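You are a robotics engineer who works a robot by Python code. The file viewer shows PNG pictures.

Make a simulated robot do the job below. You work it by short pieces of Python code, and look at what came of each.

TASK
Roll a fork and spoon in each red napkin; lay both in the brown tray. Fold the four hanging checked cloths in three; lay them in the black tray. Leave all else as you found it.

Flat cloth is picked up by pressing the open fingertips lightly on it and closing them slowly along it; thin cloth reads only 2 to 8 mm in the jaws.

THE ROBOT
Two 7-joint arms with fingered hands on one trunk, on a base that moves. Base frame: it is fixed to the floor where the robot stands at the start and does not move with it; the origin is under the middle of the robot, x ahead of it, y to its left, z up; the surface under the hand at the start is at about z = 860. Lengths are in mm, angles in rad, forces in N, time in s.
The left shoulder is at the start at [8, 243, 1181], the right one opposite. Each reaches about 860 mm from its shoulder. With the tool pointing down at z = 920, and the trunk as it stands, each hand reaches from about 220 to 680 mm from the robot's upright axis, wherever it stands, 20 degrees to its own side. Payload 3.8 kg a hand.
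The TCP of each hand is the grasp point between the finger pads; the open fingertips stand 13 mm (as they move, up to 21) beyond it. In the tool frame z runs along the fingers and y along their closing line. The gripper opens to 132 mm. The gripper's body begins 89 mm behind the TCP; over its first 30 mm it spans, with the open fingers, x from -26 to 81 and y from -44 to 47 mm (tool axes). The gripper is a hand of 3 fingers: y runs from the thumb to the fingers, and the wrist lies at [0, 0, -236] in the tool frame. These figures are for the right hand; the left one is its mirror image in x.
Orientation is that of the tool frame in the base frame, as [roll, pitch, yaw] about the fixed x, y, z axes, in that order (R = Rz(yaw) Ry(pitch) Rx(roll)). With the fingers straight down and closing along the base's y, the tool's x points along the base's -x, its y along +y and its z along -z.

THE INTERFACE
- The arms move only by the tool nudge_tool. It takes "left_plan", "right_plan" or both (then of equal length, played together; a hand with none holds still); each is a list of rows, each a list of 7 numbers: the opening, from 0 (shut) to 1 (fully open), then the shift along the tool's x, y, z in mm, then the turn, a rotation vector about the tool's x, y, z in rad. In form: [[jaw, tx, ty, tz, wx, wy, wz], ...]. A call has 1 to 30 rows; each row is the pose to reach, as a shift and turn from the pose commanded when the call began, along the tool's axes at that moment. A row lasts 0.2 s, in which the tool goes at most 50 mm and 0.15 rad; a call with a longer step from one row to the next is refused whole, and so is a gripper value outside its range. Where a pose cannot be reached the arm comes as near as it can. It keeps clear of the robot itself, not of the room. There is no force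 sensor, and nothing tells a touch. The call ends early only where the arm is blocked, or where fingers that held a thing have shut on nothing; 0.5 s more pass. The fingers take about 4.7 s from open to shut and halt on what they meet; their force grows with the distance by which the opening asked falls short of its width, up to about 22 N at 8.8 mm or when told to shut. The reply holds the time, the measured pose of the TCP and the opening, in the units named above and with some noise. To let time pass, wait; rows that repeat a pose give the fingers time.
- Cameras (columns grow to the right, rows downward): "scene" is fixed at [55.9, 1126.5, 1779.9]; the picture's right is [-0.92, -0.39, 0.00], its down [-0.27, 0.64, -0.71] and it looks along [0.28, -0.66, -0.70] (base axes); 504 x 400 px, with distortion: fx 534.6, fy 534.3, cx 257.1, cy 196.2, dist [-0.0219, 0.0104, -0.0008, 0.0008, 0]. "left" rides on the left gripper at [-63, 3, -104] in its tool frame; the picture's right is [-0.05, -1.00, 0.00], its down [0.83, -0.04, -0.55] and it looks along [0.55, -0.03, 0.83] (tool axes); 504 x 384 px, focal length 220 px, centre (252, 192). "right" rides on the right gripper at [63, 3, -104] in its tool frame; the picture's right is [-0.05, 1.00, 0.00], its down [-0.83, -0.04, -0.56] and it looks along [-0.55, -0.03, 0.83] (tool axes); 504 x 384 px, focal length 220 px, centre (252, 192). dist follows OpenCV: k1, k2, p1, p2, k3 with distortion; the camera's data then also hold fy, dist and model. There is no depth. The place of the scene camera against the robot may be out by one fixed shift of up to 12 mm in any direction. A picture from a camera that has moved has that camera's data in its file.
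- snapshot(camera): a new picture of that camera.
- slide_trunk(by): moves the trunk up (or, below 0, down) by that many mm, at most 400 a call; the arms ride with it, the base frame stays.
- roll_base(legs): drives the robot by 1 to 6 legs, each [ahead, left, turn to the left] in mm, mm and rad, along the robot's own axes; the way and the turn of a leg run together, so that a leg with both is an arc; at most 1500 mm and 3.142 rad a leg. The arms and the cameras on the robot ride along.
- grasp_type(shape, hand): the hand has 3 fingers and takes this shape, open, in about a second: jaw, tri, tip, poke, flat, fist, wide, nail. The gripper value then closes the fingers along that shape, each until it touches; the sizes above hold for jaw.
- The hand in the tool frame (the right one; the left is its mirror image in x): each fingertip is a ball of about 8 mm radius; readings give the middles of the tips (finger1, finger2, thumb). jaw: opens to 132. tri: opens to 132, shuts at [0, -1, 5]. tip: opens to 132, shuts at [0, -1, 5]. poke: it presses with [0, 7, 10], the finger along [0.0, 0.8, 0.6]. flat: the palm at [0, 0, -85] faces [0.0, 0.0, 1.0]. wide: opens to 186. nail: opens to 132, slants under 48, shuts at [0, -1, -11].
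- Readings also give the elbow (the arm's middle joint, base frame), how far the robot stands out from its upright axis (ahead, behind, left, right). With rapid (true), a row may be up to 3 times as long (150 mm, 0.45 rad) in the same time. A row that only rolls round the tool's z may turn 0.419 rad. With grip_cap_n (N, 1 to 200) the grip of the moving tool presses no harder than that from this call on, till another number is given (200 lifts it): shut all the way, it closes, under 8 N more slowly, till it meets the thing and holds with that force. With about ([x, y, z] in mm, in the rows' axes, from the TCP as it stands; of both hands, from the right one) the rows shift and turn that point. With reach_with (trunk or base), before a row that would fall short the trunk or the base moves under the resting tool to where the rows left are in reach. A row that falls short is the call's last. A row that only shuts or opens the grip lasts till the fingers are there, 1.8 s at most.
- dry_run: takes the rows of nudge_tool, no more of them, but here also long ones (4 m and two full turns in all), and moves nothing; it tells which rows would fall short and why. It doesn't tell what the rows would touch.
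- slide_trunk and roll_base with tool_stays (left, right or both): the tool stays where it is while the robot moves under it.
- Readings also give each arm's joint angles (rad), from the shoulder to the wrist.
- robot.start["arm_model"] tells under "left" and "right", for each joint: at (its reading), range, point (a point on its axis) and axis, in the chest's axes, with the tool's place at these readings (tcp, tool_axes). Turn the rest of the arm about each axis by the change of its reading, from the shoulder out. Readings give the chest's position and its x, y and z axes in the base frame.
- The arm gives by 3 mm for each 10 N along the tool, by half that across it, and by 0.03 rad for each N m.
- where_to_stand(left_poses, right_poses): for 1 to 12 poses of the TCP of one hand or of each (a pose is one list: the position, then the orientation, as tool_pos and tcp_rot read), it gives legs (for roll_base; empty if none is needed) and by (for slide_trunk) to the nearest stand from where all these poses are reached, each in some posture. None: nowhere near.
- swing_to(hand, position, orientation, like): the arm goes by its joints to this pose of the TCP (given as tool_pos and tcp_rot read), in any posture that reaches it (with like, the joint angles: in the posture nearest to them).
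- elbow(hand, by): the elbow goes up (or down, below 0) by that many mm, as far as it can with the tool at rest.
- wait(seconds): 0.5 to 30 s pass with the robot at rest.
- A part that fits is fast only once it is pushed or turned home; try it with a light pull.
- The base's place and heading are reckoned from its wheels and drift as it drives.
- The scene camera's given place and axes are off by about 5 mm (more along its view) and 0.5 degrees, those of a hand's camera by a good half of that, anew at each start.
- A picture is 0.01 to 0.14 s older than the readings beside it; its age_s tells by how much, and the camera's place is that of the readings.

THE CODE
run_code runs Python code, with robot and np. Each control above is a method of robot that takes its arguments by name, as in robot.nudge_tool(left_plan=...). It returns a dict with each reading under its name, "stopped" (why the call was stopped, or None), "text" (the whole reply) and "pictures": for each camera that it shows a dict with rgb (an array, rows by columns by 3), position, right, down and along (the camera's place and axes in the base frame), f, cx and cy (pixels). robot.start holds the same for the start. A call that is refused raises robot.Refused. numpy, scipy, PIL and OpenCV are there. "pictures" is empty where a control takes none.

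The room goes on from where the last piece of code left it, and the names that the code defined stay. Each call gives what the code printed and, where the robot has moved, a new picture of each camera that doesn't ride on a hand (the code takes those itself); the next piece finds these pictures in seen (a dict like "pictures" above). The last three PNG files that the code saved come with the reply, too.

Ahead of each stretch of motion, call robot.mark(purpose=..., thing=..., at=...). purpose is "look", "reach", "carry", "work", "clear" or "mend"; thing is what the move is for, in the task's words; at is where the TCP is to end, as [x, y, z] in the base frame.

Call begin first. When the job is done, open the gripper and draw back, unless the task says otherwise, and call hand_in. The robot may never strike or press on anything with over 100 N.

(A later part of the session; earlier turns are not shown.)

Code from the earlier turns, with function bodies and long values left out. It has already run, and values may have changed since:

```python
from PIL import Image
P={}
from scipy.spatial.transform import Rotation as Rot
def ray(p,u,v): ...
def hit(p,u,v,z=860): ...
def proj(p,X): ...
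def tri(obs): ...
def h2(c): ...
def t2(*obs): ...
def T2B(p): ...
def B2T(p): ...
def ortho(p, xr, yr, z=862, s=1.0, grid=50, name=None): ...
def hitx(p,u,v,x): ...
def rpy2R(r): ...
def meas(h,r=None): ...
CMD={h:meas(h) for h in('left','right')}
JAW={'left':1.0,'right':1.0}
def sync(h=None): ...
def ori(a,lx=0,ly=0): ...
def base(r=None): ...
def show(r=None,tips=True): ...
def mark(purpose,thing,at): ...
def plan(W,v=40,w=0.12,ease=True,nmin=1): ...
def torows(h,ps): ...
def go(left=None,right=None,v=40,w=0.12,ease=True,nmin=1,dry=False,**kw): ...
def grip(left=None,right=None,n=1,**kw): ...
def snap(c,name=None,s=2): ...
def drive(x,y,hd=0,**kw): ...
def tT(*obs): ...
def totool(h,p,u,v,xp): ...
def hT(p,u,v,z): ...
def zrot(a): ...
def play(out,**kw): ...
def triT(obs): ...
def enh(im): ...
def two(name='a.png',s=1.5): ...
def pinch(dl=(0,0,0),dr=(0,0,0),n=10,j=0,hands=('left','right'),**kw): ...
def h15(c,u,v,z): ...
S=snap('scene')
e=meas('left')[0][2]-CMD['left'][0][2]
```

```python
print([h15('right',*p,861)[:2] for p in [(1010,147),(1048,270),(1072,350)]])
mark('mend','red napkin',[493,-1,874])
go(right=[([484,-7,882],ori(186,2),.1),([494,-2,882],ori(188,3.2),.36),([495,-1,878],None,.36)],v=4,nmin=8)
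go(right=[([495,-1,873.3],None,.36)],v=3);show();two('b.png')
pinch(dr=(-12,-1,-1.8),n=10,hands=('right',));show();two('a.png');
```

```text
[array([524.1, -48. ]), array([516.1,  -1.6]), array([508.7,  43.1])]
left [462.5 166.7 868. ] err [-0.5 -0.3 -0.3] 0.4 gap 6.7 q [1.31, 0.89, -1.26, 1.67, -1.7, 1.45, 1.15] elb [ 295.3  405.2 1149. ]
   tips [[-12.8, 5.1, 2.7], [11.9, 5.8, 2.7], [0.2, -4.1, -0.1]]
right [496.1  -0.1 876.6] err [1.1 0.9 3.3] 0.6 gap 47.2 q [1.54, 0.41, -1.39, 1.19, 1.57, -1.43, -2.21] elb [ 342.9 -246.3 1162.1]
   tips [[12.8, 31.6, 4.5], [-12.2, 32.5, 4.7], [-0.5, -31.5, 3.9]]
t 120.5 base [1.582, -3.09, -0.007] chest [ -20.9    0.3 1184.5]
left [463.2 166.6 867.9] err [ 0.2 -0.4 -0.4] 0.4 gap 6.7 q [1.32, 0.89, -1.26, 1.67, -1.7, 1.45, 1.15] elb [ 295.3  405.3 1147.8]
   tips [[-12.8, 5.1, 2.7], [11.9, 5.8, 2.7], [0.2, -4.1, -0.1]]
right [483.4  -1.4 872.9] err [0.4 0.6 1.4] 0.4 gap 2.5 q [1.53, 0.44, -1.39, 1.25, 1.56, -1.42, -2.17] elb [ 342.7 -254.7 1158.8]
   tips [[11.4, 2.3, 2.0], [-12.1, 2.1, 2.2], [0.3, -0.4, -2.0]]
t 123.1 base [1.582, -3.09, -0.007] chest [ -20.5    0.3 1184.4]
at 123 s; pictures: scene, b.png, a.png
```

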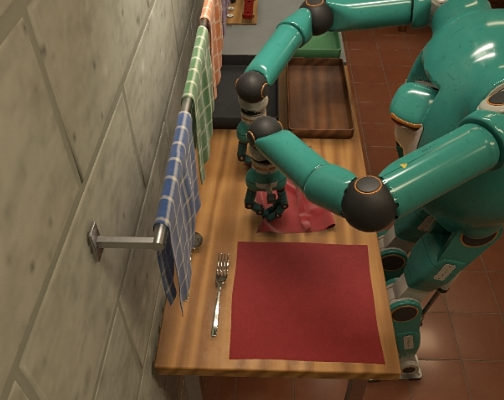

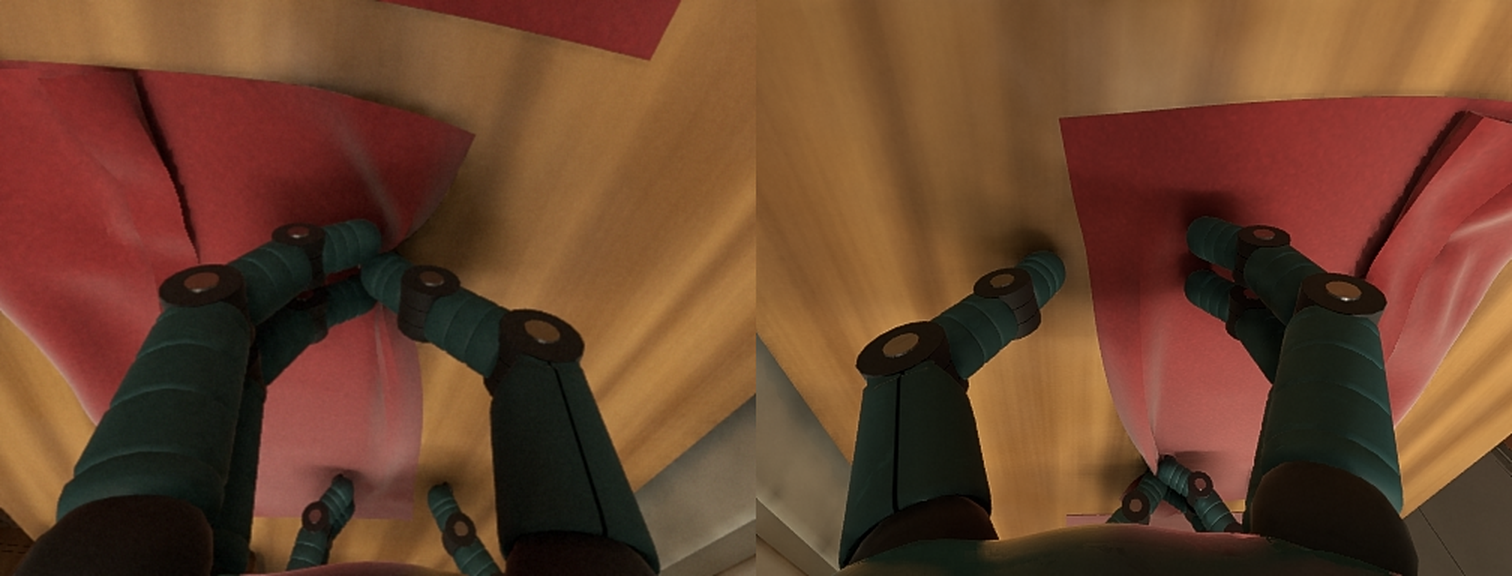

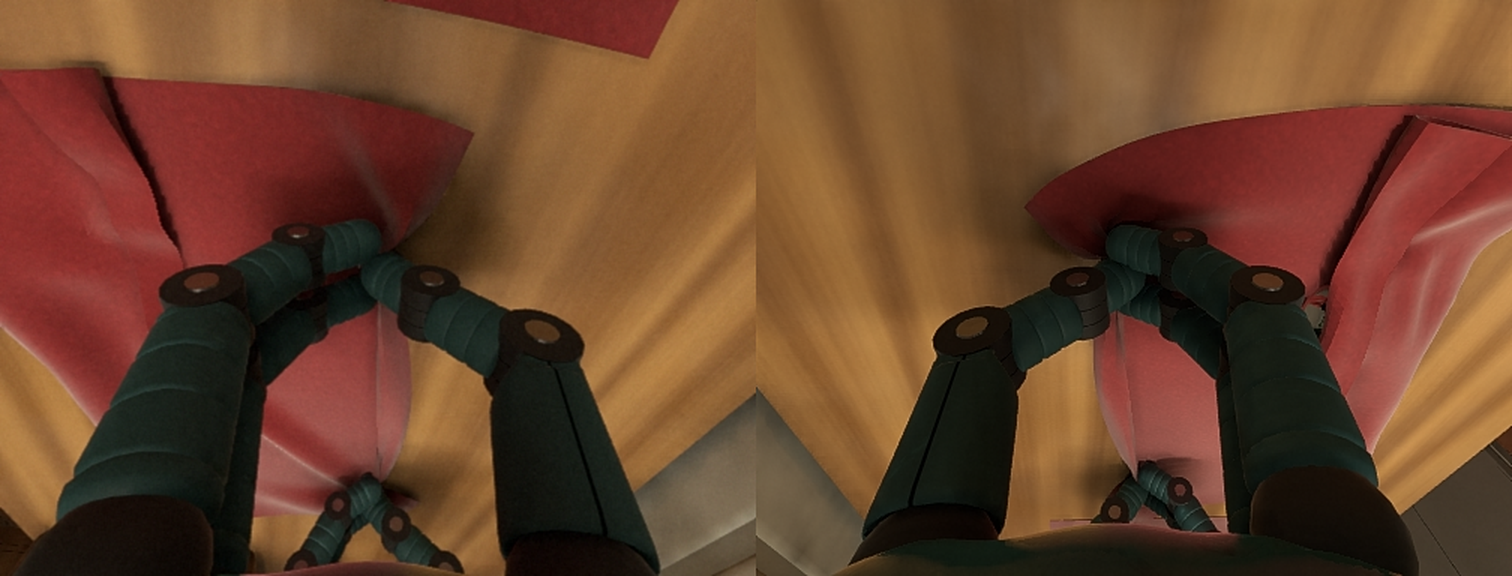

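```python
print([h15('left',*p,866)[:2] for p in [(100,68),(170,225)]],[h15('right',*p,866)[:2] for p in [(1415,117),(1325,290)]])
mark('work','red napkin',[305,-15,895])
Lw=[([455,166,895],ori(186,0),0),([425,163,932],None,0),([380,158,950],None,0),([330,154,935],None,0),([298,151,905],None,0)]
Rw=[([474,-2,903],ori(186,0),0),([440,-5,944],None,0),([390,-10,965],None,0),([337,-15,948],None,0),([305,-18,912],None,0)]
go(left=Lw,right=Rw,v=17);show();two('a.png');
def sc(name='b.png',box=(120,260,220,400),s=6):
    global S
    S=snap('scene');Image.fromarray(S['rgb'][box[0]:box[1],box[2]:box[3]]).resize(((box[3]-box[2])*s,(box[1]-box[0])*s),Image.BICUBIC).save(name)
sc()
```

```text
[array([379.4, 216.2]), array([389.8, 172.4])] [array([401.8, -58.6]), array([402.9,   7.1])]
STOPPED stopped in row 16 (right hand): the held thing left the tool; the commanded pose is now the measured one
clock: 126.5
left_tool_pos: [224.4, 250.1, 908.1]
left_tcp_rot: [3.14, 0.002, -1.093]
left_finger_gap: 6.7
left_shape: jaw
left_fingertips: [[-12.8, 5.1, 2.7], [11.9, 5.8, 2.7], [0.8, -3.0, -0.3]]
left_joint angles: [1.304, 1.058, -1.243, 2.344, -1.721, 1.506, 1.667]
left_elbow: [87.0, 514.0, 1168.0]
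right_tool_pos: [292.7, 95.6, 916.1]
right_tcp_rot: [3.142, 0.005, -1.086]
right_finger_gap: 0.0
right_shape: jaw
right_fingertips: [[11.9, -0.3, 1.9], [-11.7, 0.9, 3.3], [-0.2, 1.0, -0.4]]
right_joint angles: [1.574, 0.648, -1.396, 2.096, 1.489, -1.442, -1.484]
right_elbow: [428.1, -170.0, 1191.0]
left joints allow a turn about the tool's z of: [4.712, -1.396]
right joints allow a turn about the tool's z of: [4.538, -1.396]
trunk travel left (down, up): [-482.0, 0.0]
robot x, y, heading: [2.6, -2.2, 0.369]
stands out: [400.0, 280.0, 510.0, 380.0]
chest position: [-18.1, -6.6, 1183.8]
chest axes: [[0.9254, 0.3599, -0.1187], [-0.3624, 0.932, -0.0001], [0.1106, 0.0431, 0.9929]]
stopped in row 16 (right hand): the held thing left the tool; the commanded pose is now the measured one
STOPPED stopped in row 16 (right hand): the held thing left the tool; the commanded pose is now the measured one
left [300.2 151.  908.1] err [0. 0. 0.] 0.0 gap 6.7 q [1.3, 1.06, -1.24, 2.34, -1.72, 1.51, 1.67] elb [ 268.5  446.8 1168. ]
   tips [[-12.8, 5.1, 2.7], [11.9, 5.8, 2.7], [0.8, -3.0, -0.3]]
right [307.4 -17.8 916.1] err [0. 0. 0.] 0.0 gap 0.0 q [1.57, 0.65, -1.4, 2.1, 1.49, -1.44, -1.48] elb [ 336.6 -314.5 1191. ]
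   tips [[11.9, -0.3, 1.9], [-11.7, 0.9, 3.3], [-0.2, 1.0, -0.4]]
t 126.5 base [1.618, -2.997, -0.005] chest [ -19.3    0.5 1183.8]
at 127 s; pictures: scene, a.png, b.png
```

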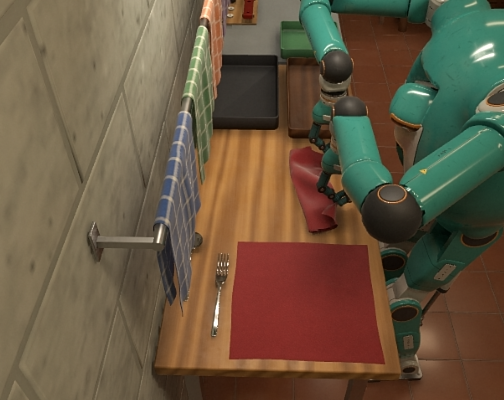

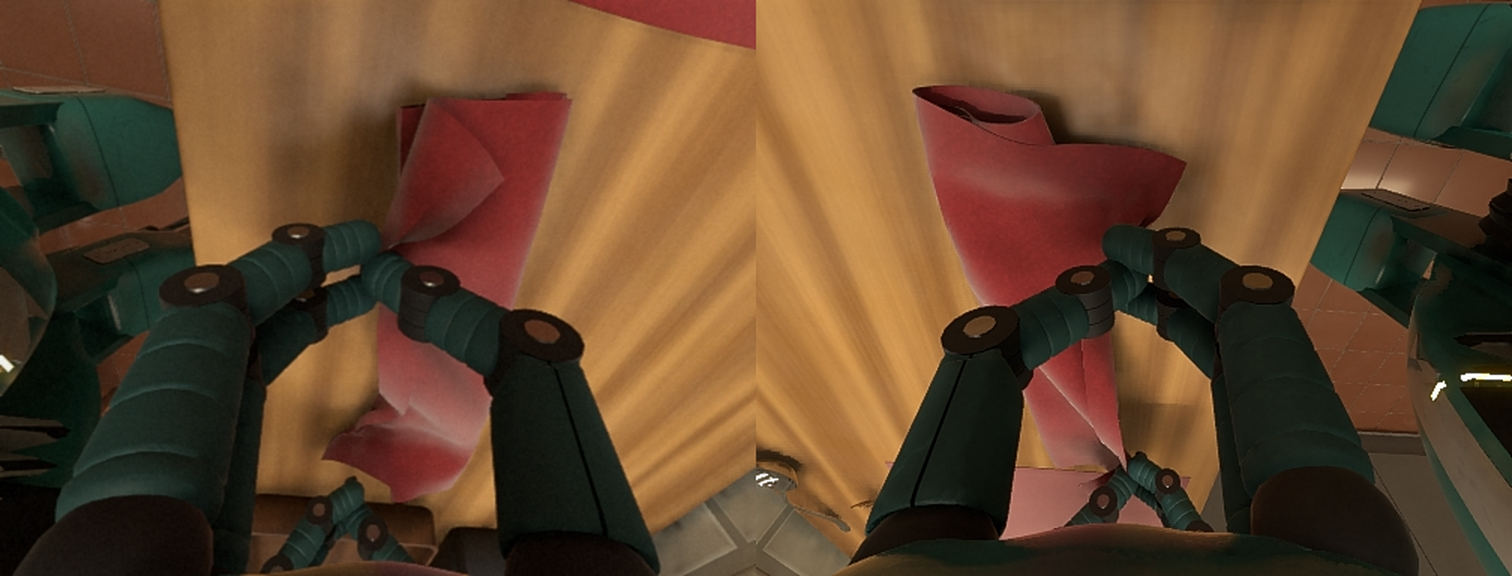

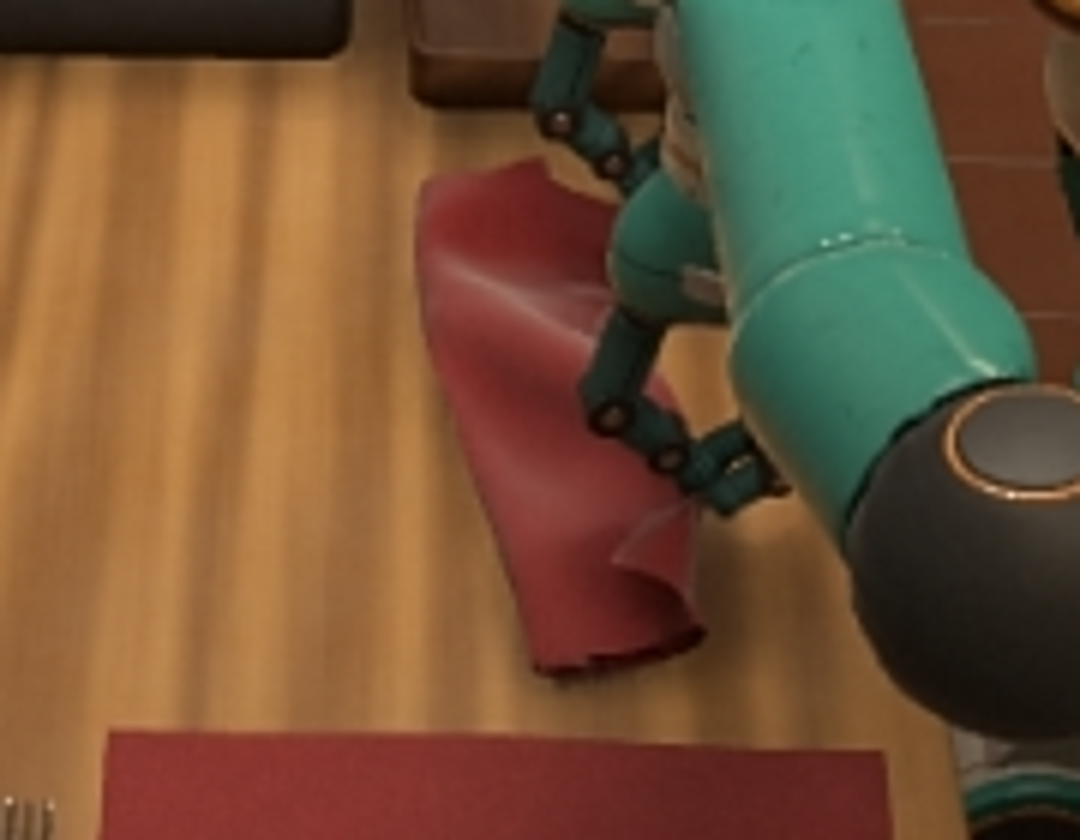

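```python
print('left end',[h15('left',*p,z)[:2] for p,z in [((400,108),868),((572,95),866),((505,180),890),((490,400),868),((470,480),868)]])
print('right end',[h15('right',*p,z)[:2] for p,z in [((913,90),868),((1040,105),868),((1187,163),861),((945,215),868)]])
JAW['left']=0;JAW['right']=0
Lw=[([275,147,892],ori(188,3),0),([258,144,878],ori(189,7),0)]
go(left=Lw,right=[([320,-10,925],ori(188),.15),([330,0,930],ori(190),.3)],v=10);show();two('a.png');sc()
```

```text
left end [array([300.7, 201.2]), array([364.7, 215.5]), array([341.2, 186.2]), array([393.8,  40.5]), array([413. , -63.1])]
right end [array([399.5, -67.3]), array([349.8, -65. ]), array([286. , -44.6]), array([400.4, -15.2])]
left [258.3 144.1 880.9] err [0.3 0.1 2.9] 0.1 gap 6.7 q [1.24, 1.01, -1.28, 2.36, -1.7, 1.5, 1.76] elb [ 270.   442.  1143.9]
   tips [[-12.8, 5.1, 2.7], [11.9, 5.8, 2.7], [0.6, -3.9, -0.6]]
right [329.8   0.3 932.7] err [-0.2  0.3  2.7] 0.2 gap 39.8 q [1.62, 0.6, -1.37, 1.99, 1.54, -1.47, -1.6] elb [ 340.1 -296.6 1200.9]
   tips [[12.0, 28.4, 5.1], [-11.9, 28.1, 5.2], [0.6, -27.9, 3.9]]
t 129.2 base [1.582, -3.09, -0.005] chest [ -19.3    0.3 1183.8]
at 129 s; pictures: scene, a.png, b.png
```

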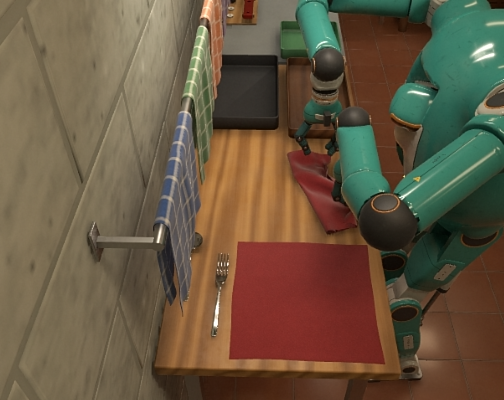

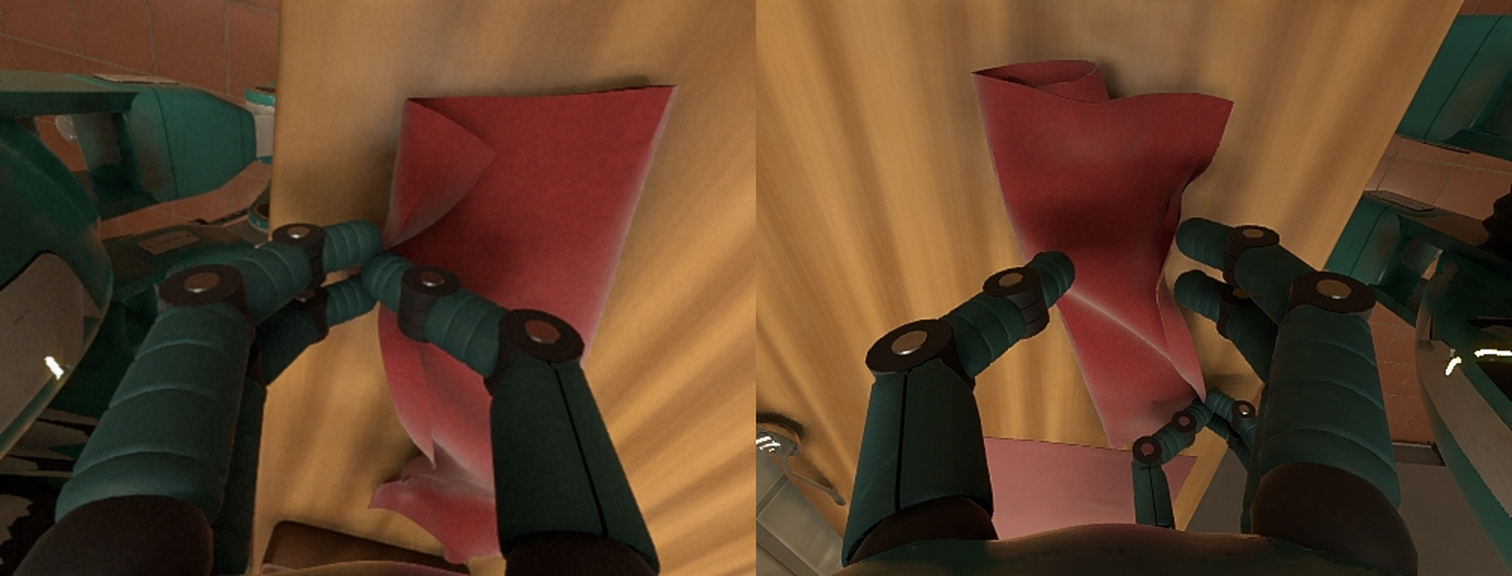

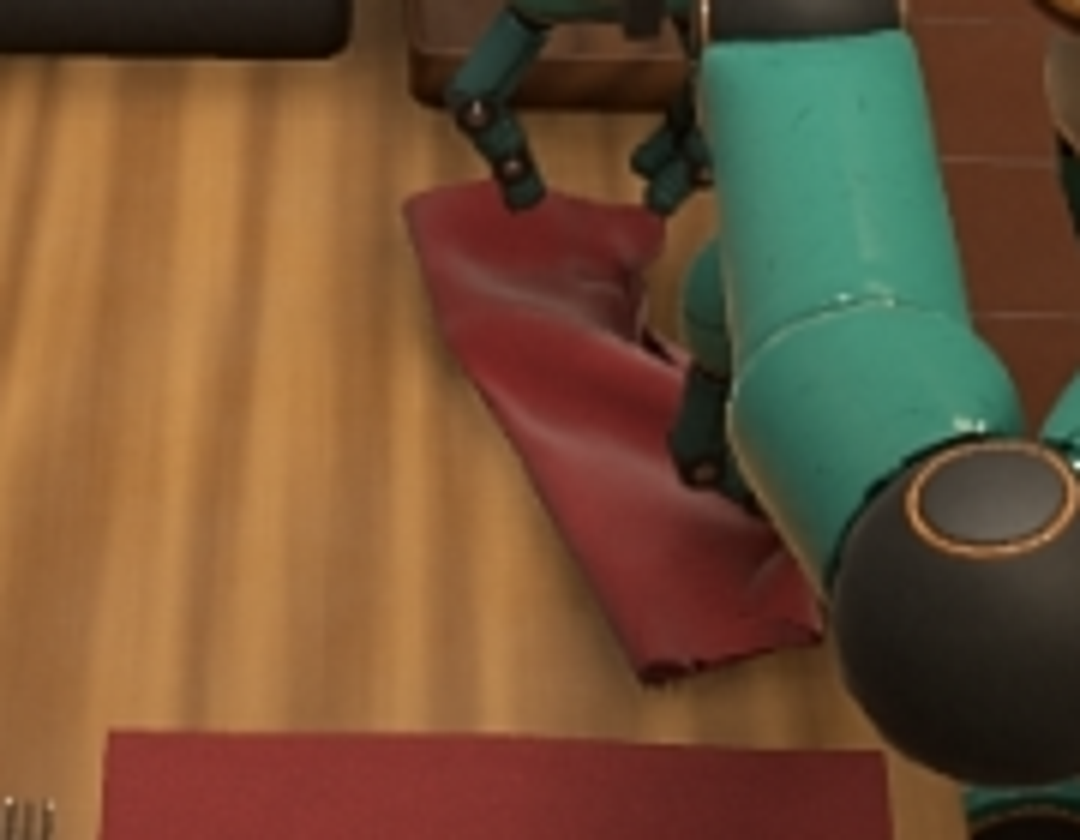

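```python
sync()
Lw=[([260,145,875],ori(195,8),0)]
go(left=Lw,v=5)
grip(left=.1)
Lw=[([240,138,874],ori(198,13),.1),([224,132,876],ori(198,17),.11),([232,132,900],ori(200,14),.2)]
go(left=Lw,v=9,dry=True)
go(left=Lw,v=9);show();two('a.png');sc()
```

```text
9 rows; every row is in reach
left fingertips at the last pose, as now bent (base frame): [[148.0, 206.0, 899.0], [164.0, 188.0, 897.0], [179.0, 218.0, 892.0]]
left [232.3 132.  900. ] err [0.3 0.  0. ] 0.3 gap 24.7 q [1.25, 0.97, -1.23, 2.35, -1.55, 1.53, 1.98] elb [ 278.6  431.1 1143. ]
   tips [[-11.7, 21.1, 4.3], [12.2, 20.9, 5.3], [-0.3, -22.0, 4.0]]
right [329.8   0.3 932.6] err [ 0.   0.  -0.1] 0.0 gap 39.8 q [1.62, 0.6, -1.37, 1.99, 1.54, -1.47, -1.6] elb [ 340.1 -296.6 1200.9]
   tips [[12.0, 28.4, 5.1], [-11.9, 28.1, 5.2], [0.6, -27.9, 3.9]]
t 133.4 base [1.582, -3.09, -0.005] chest [ -19.4    0.4 1183.8]
at 133 s; pictures: scene, a.png, b.png
```

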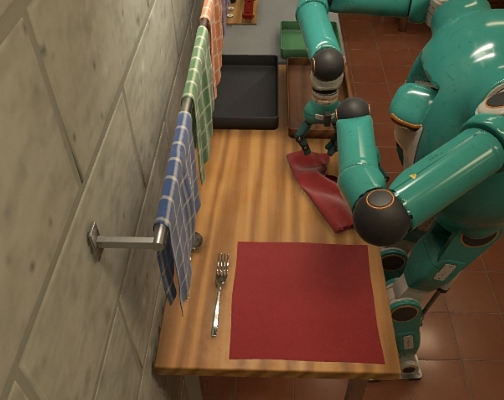

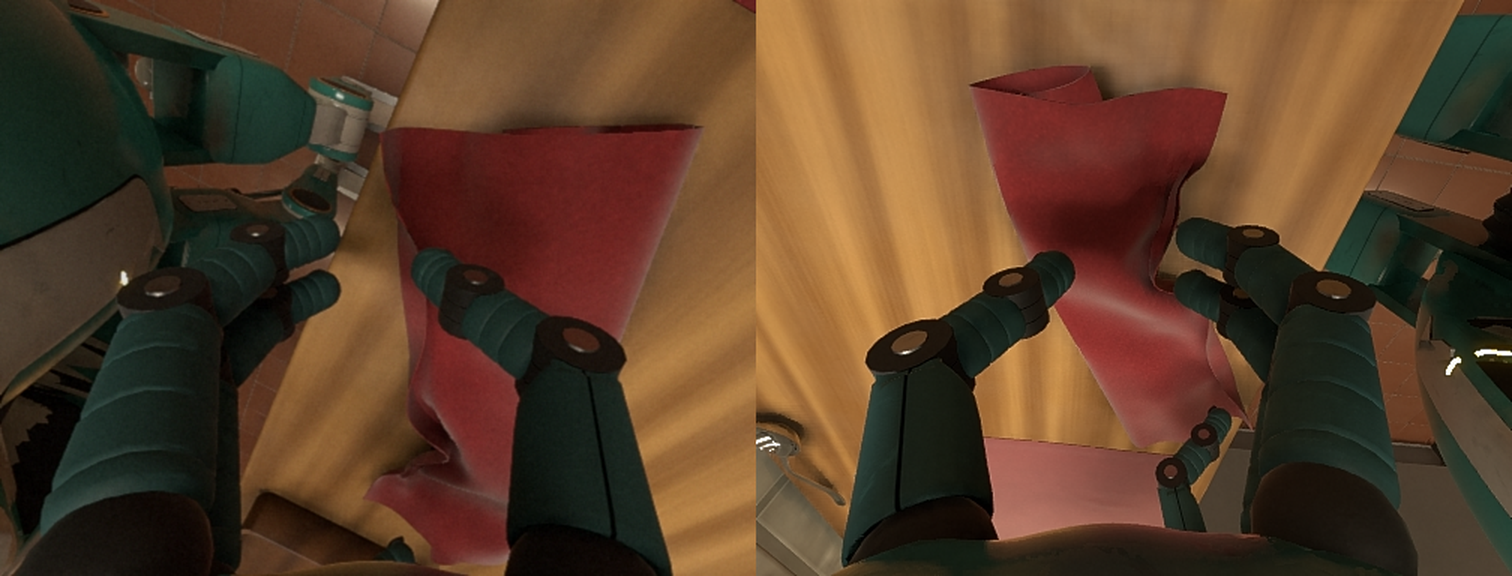

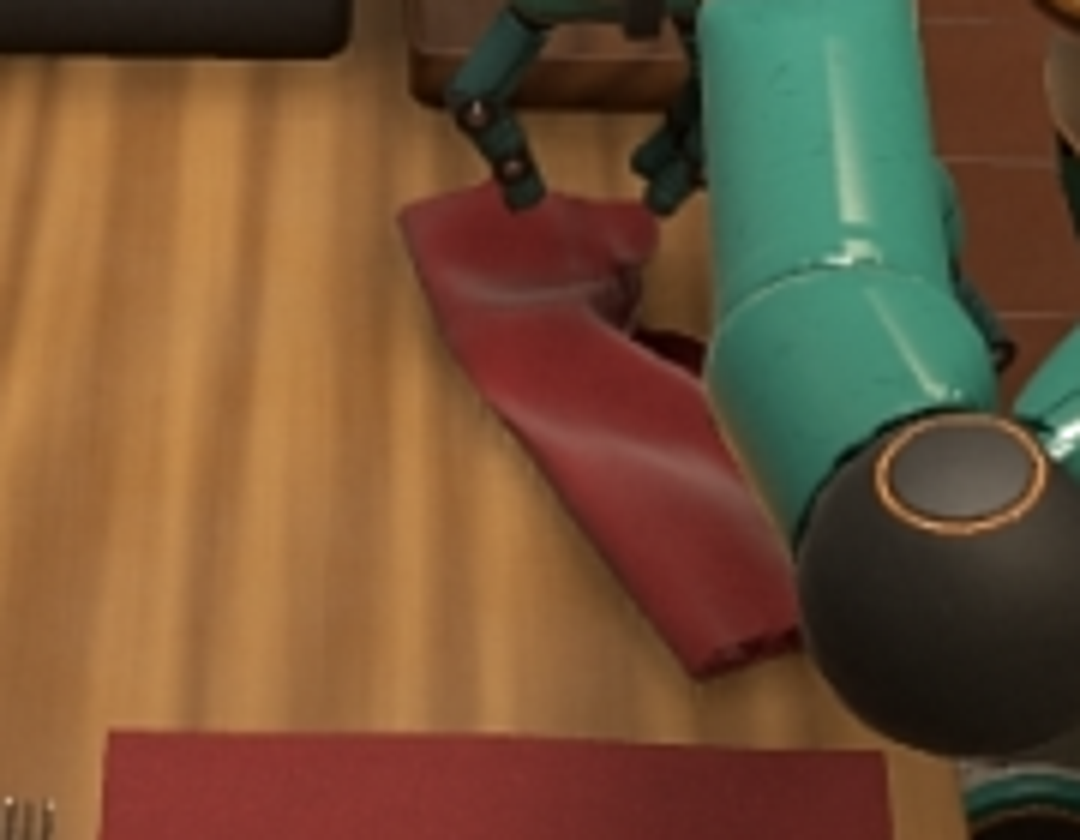

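```python
a=ortho(P['left'],(200,460),(-110,240),z=866,s=2.2,grid=20);b=ortho(P['right'],(200,460),(-110,240),z=866,s=2.2,grid=20);c=ortho(S,(200,460),(-110,240),z=866,s=2.2,grid=20)
Image.fromarray(np.vstack([np.hstack([a,b]),np.hstack([c,c*0])])).save('a.png')
Image.fromarray(P['right']['rgb'][20:300,120:360]).resize((960,1120),Image.BICUBIC).save('b.png')
```

```text
at 133 s; pictures: a.png, b.png
```

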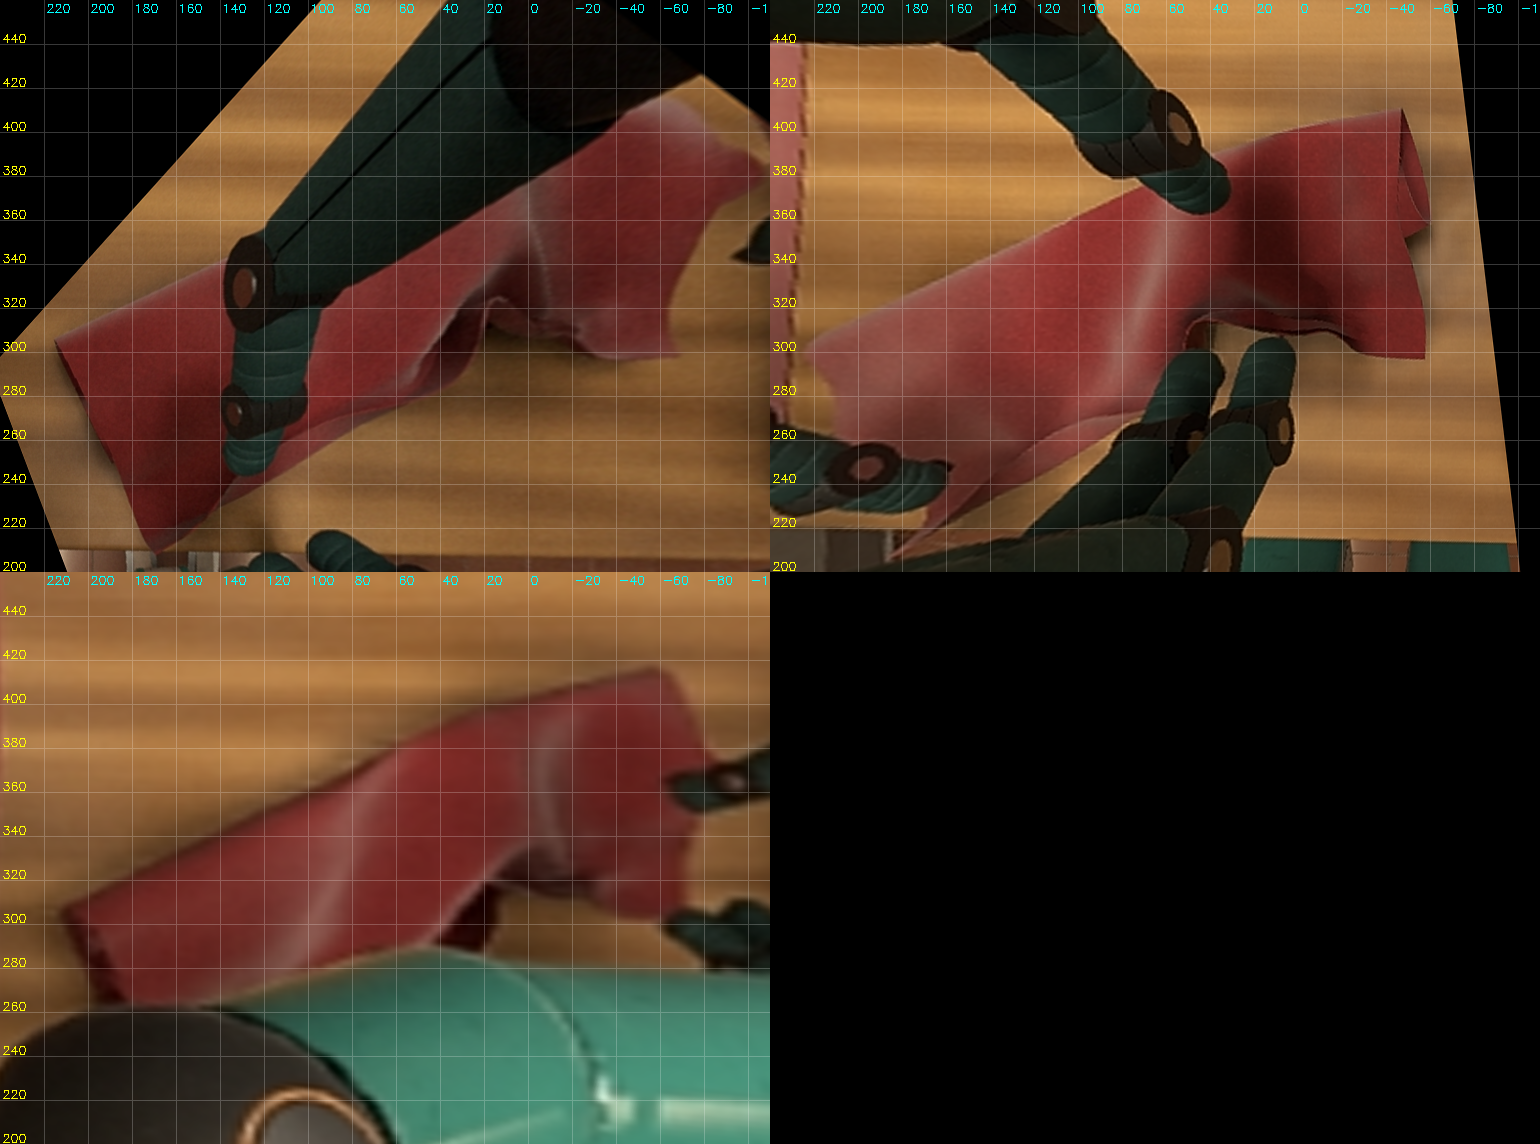

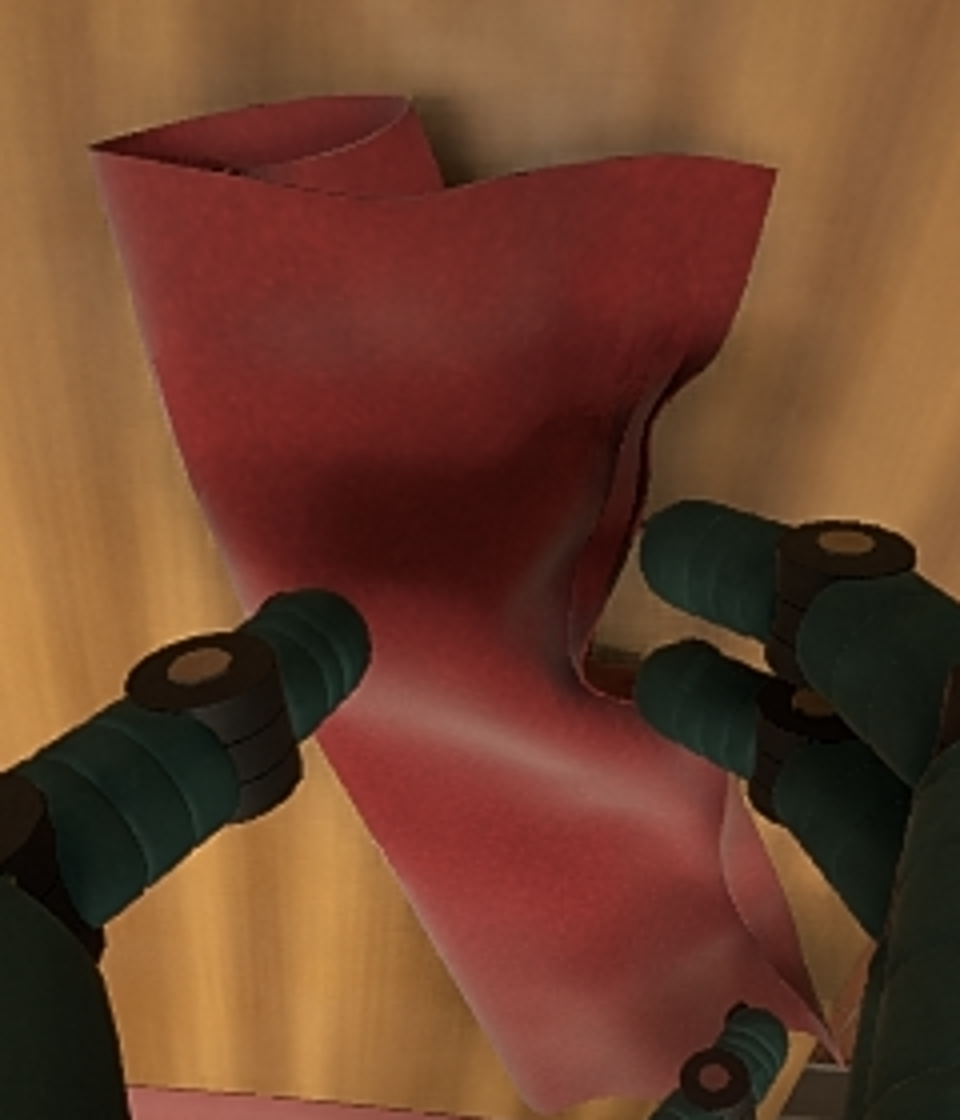

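```python
mark('reach','rolled red napkin',[314,123,873])
Lw=[([275,128,915],ori(203,6),.4),([314,123,908],ori(204,0),.52)]
Rw=[([352,-10,925],ori(194),.42),([372,-16,912],ori(196),.52)]
go(left=Lw,right=Rw,v=16);two('b.png')
go(left=[([314,123,873],None,.52)],right=[([372,-16,877],None,.52)],v=10);show();two('a.png');
```

```text
left [313.9 122.9 873. ] err [-0.1 -0.1  0. ] 0.4 gap 68.4 q [1.27, 0.93, -1.29, 2.24, -1.82, 1.5, 1.99] elb [ 285.4  418.6 1139. ]
   tips [[-12.0, 42.4, 6.5], [11.9, 41.7, 5.5], [-0.3, -43.0, 5.0]]
right [372.2 -16.3 876.8] err [ 0.2 -0.3 -0.2] 0.2 gap 67.3 q [1.52, 0.61, -1.44, 1.84, 1.45, -1.4, -1.87] elb [ 336.2 -309.  1168.2]
   tips [[11.9, 41.9, 4.2], [-12.2, 42.0, 4.6], [-0.2, -42.8, 3.7]]
t 136.6 base [1.582, -3.09, -0.007] chest [ -19.5    0.3 1183.9]
at 137 s; pictures: scene, b.png, a.png
```

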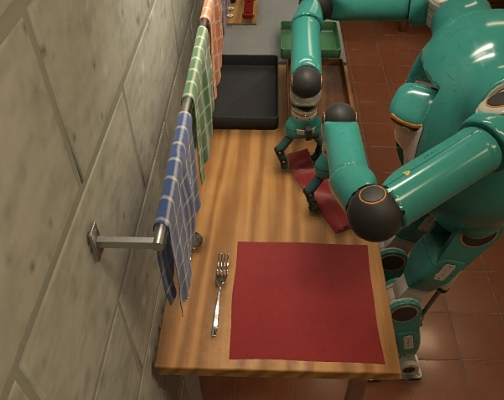

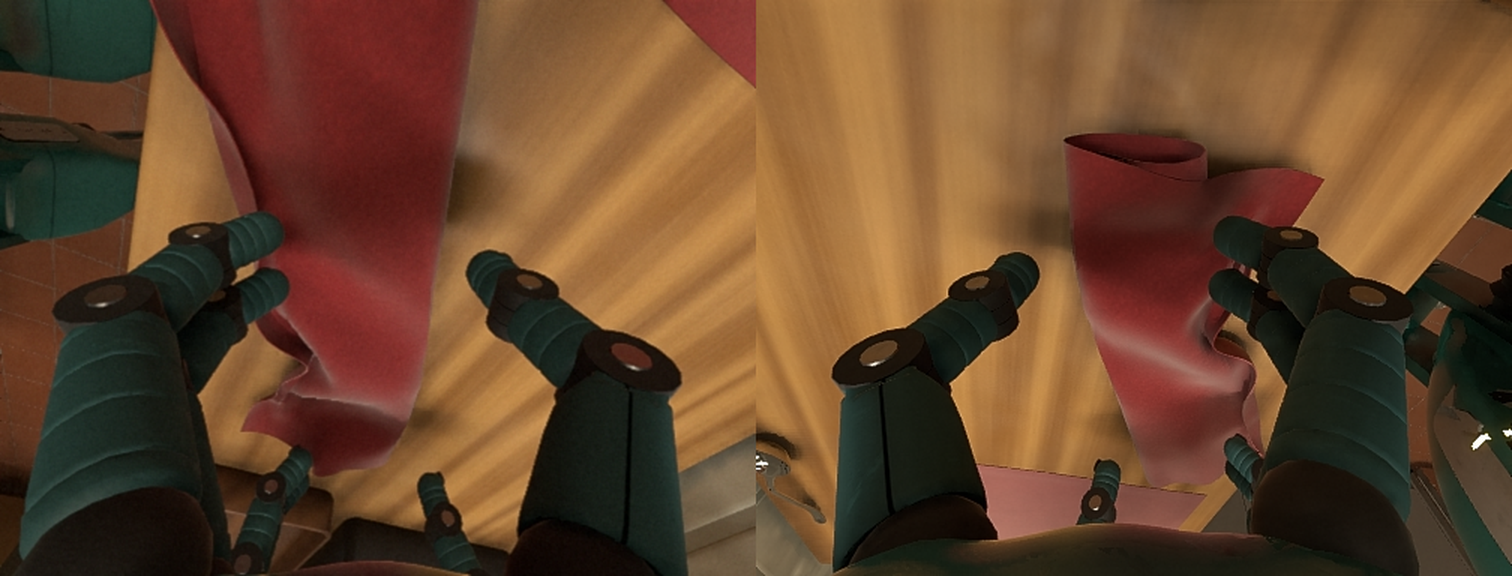

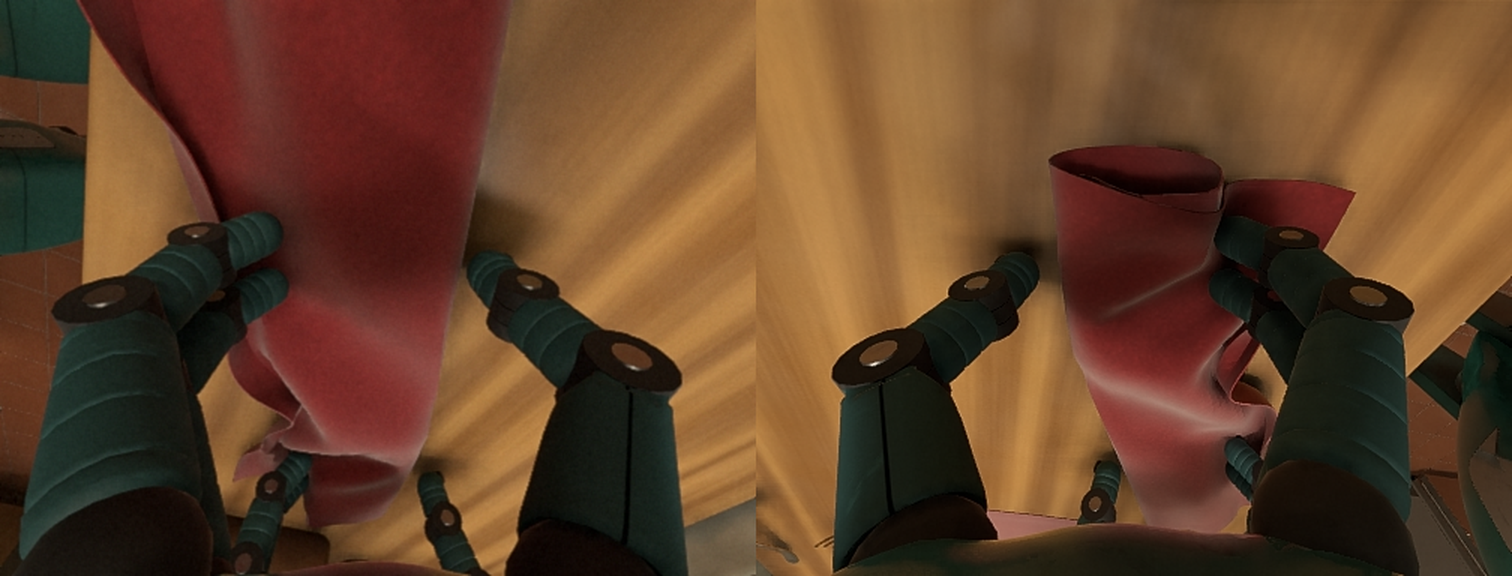

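```python
pinch((0,0,-1.5),(0,0,-2),n=11,grip_cap_n=200);show();two('a.png');sc()
```

```text
left [314.1 122.9 872.2] err [ 0.1 -0.1  0.7] 0.3 gap 11.5 q [1.27, 0.93, -1.29, 2.23, -1.83, 1.49, 1.99] elb [ 285.4  418.6 1139. ]
   tips [[-11.8, 12.1, 3.9], [12.2, 7.7, 2.5], [0.3, -6.7, -0.1]]
right [371.9 -15.2 878.1] err [-0.1  0.8  3.1] 0.3 gap 16.0 q [1.52, 0.61, -1.43, 1.84, 1.45, -1.4, -1.87] elb [ 336.8 -308.3 1169.2]
   tips [[11.8, 17.6, 3.5], [-11.7, 3.2, -0.1], [-0.1, -11.7, 1.4]]
t 141.2 base [1.582, -3.09, -0.005] chest [ -20.2    0.5 1184. ]
at 142 s; pictures: scene, a.png, b.png
```

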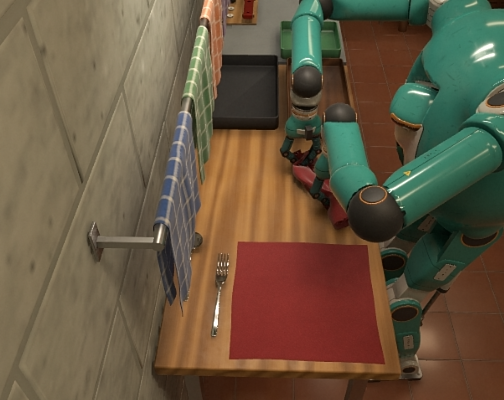

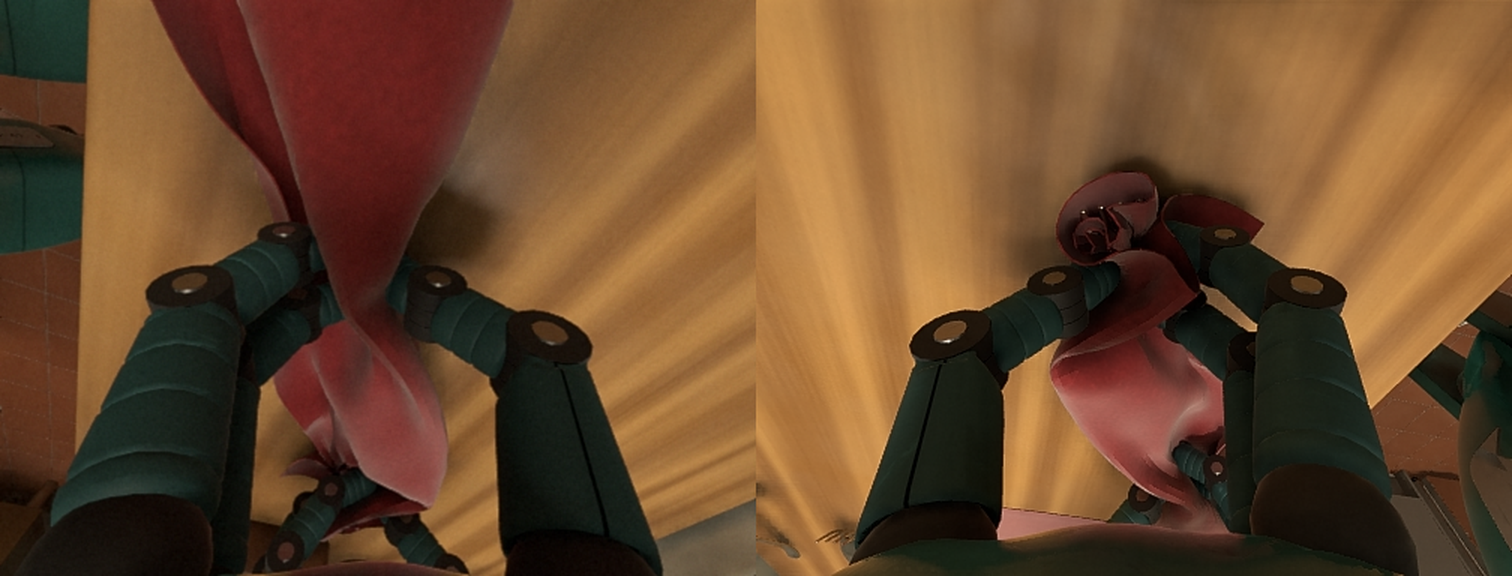

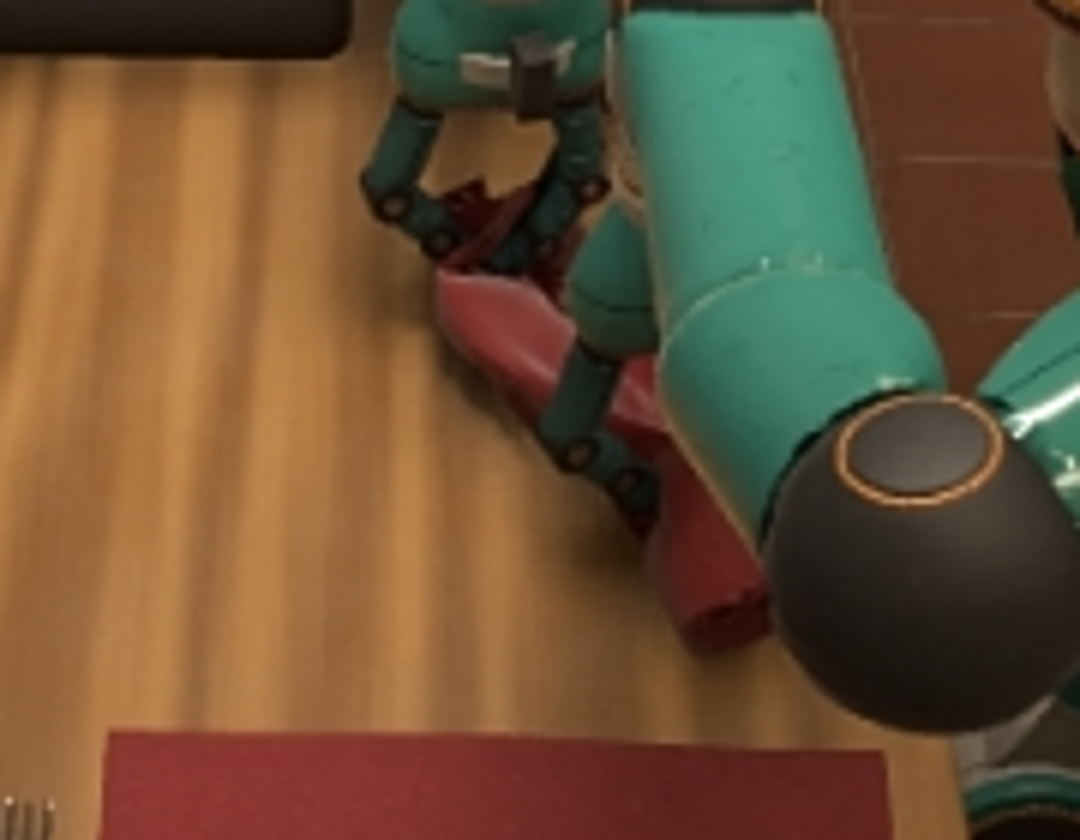

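```python
def rigid(c0,dc,da,tilt=0):
    Q=Rot.from_rotvec([0,np.radians(tilt),0]).as_matrix()@zrot(da);c0=np.array(c0,float)
    return {h:(c0+np.array(dc,float)+Q@(G0[h][0]-c0),Q@G0[h][1],None) for h in G0}
G0={h:CMD[h] for h in CMD};c0=(G0['left'][0]+G0['right'][0])/2;print(c0)
mark('carry','rolled red napkin',[360,0,985])
ws=[rigid(c0,(0,0,30),-2)]
go(left=[w['left'] for w in ws],right=[w['right'] for w in ws],v=9);show();two('b.png')
```

```text
[343.   53.5 873.2]
left [317.1 123.6 902.1] err [ 0.6 -0.3  0.6] 0.4 gap 7.9 q [1.32, 0.95, -1.25, 2.26, -1.75, 1.52, 1.96] elb [ 286.5  421.5 1155.9]
   tips [[-12.5, 9.4, 3.3], [12.2, 7.7, 2.5], [0.3, -6.7, -0.1]]
right [370.  -17.4 905.2] err [ 0.4 -0.4  0.2] 0.1 gap 5.6 q [1.55, 0.63, -1.4, 1.87, 1.5, -1.44, -1.83] elb [ 336.5 -311.3 1184. ]
   tips [[13.0, 8.2, 3.8], [-11.8, 6.0, 2.9], [-0.4, -6.0, 1.2]]
t 143.4 base [1.582, -3.09, -0.005] chest [ -19.3    0.3 1184. ]
at 143 s; pictures: scene, b.png
```

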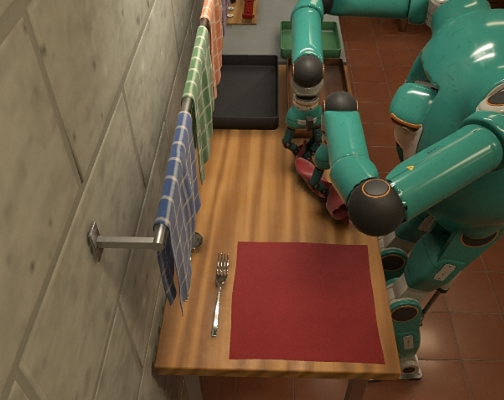

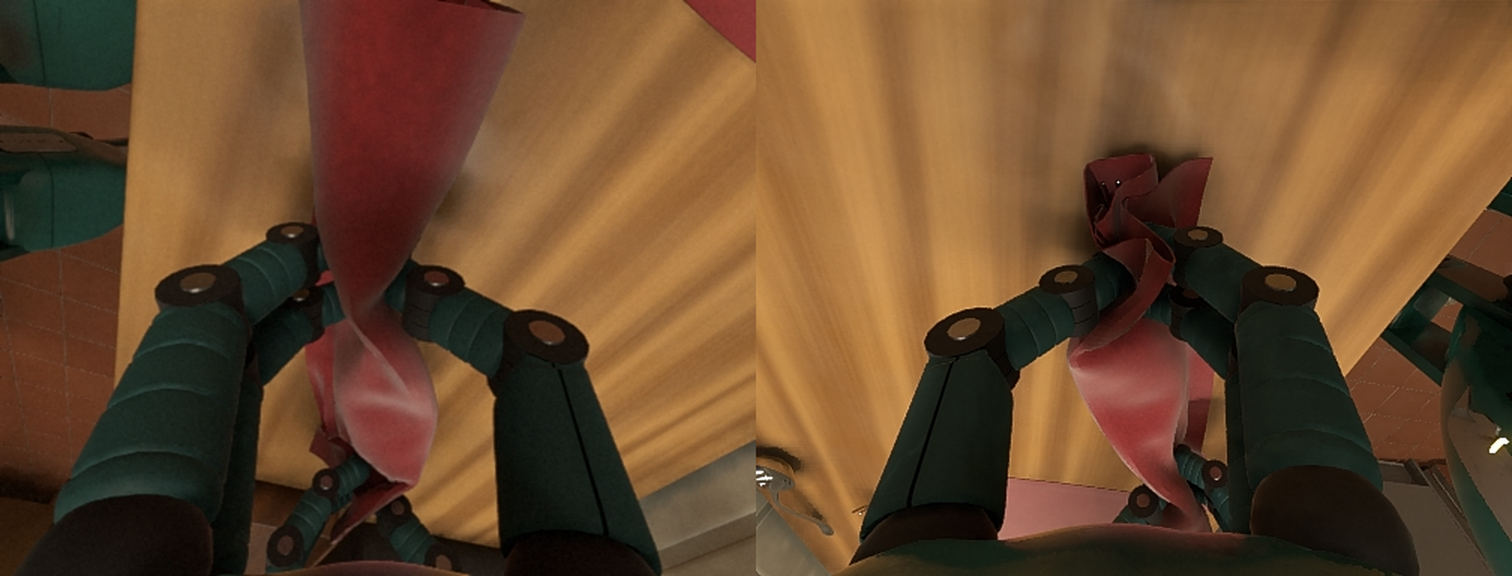

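```python
Image.fromarray(P['right']['rgb'][90:340,170:330]).resize((800,1250),Image.BICUBIC).save('a.png')
Image.fromarray(P['left']['rgb'][130:370,170:330]).resize((800,1200),Image.BICUBIC).save('b.png')
sc('c.png',(130,240,270,370),9)
```

```text
at 143 s; pictures: a.png, b.png, c.png
```

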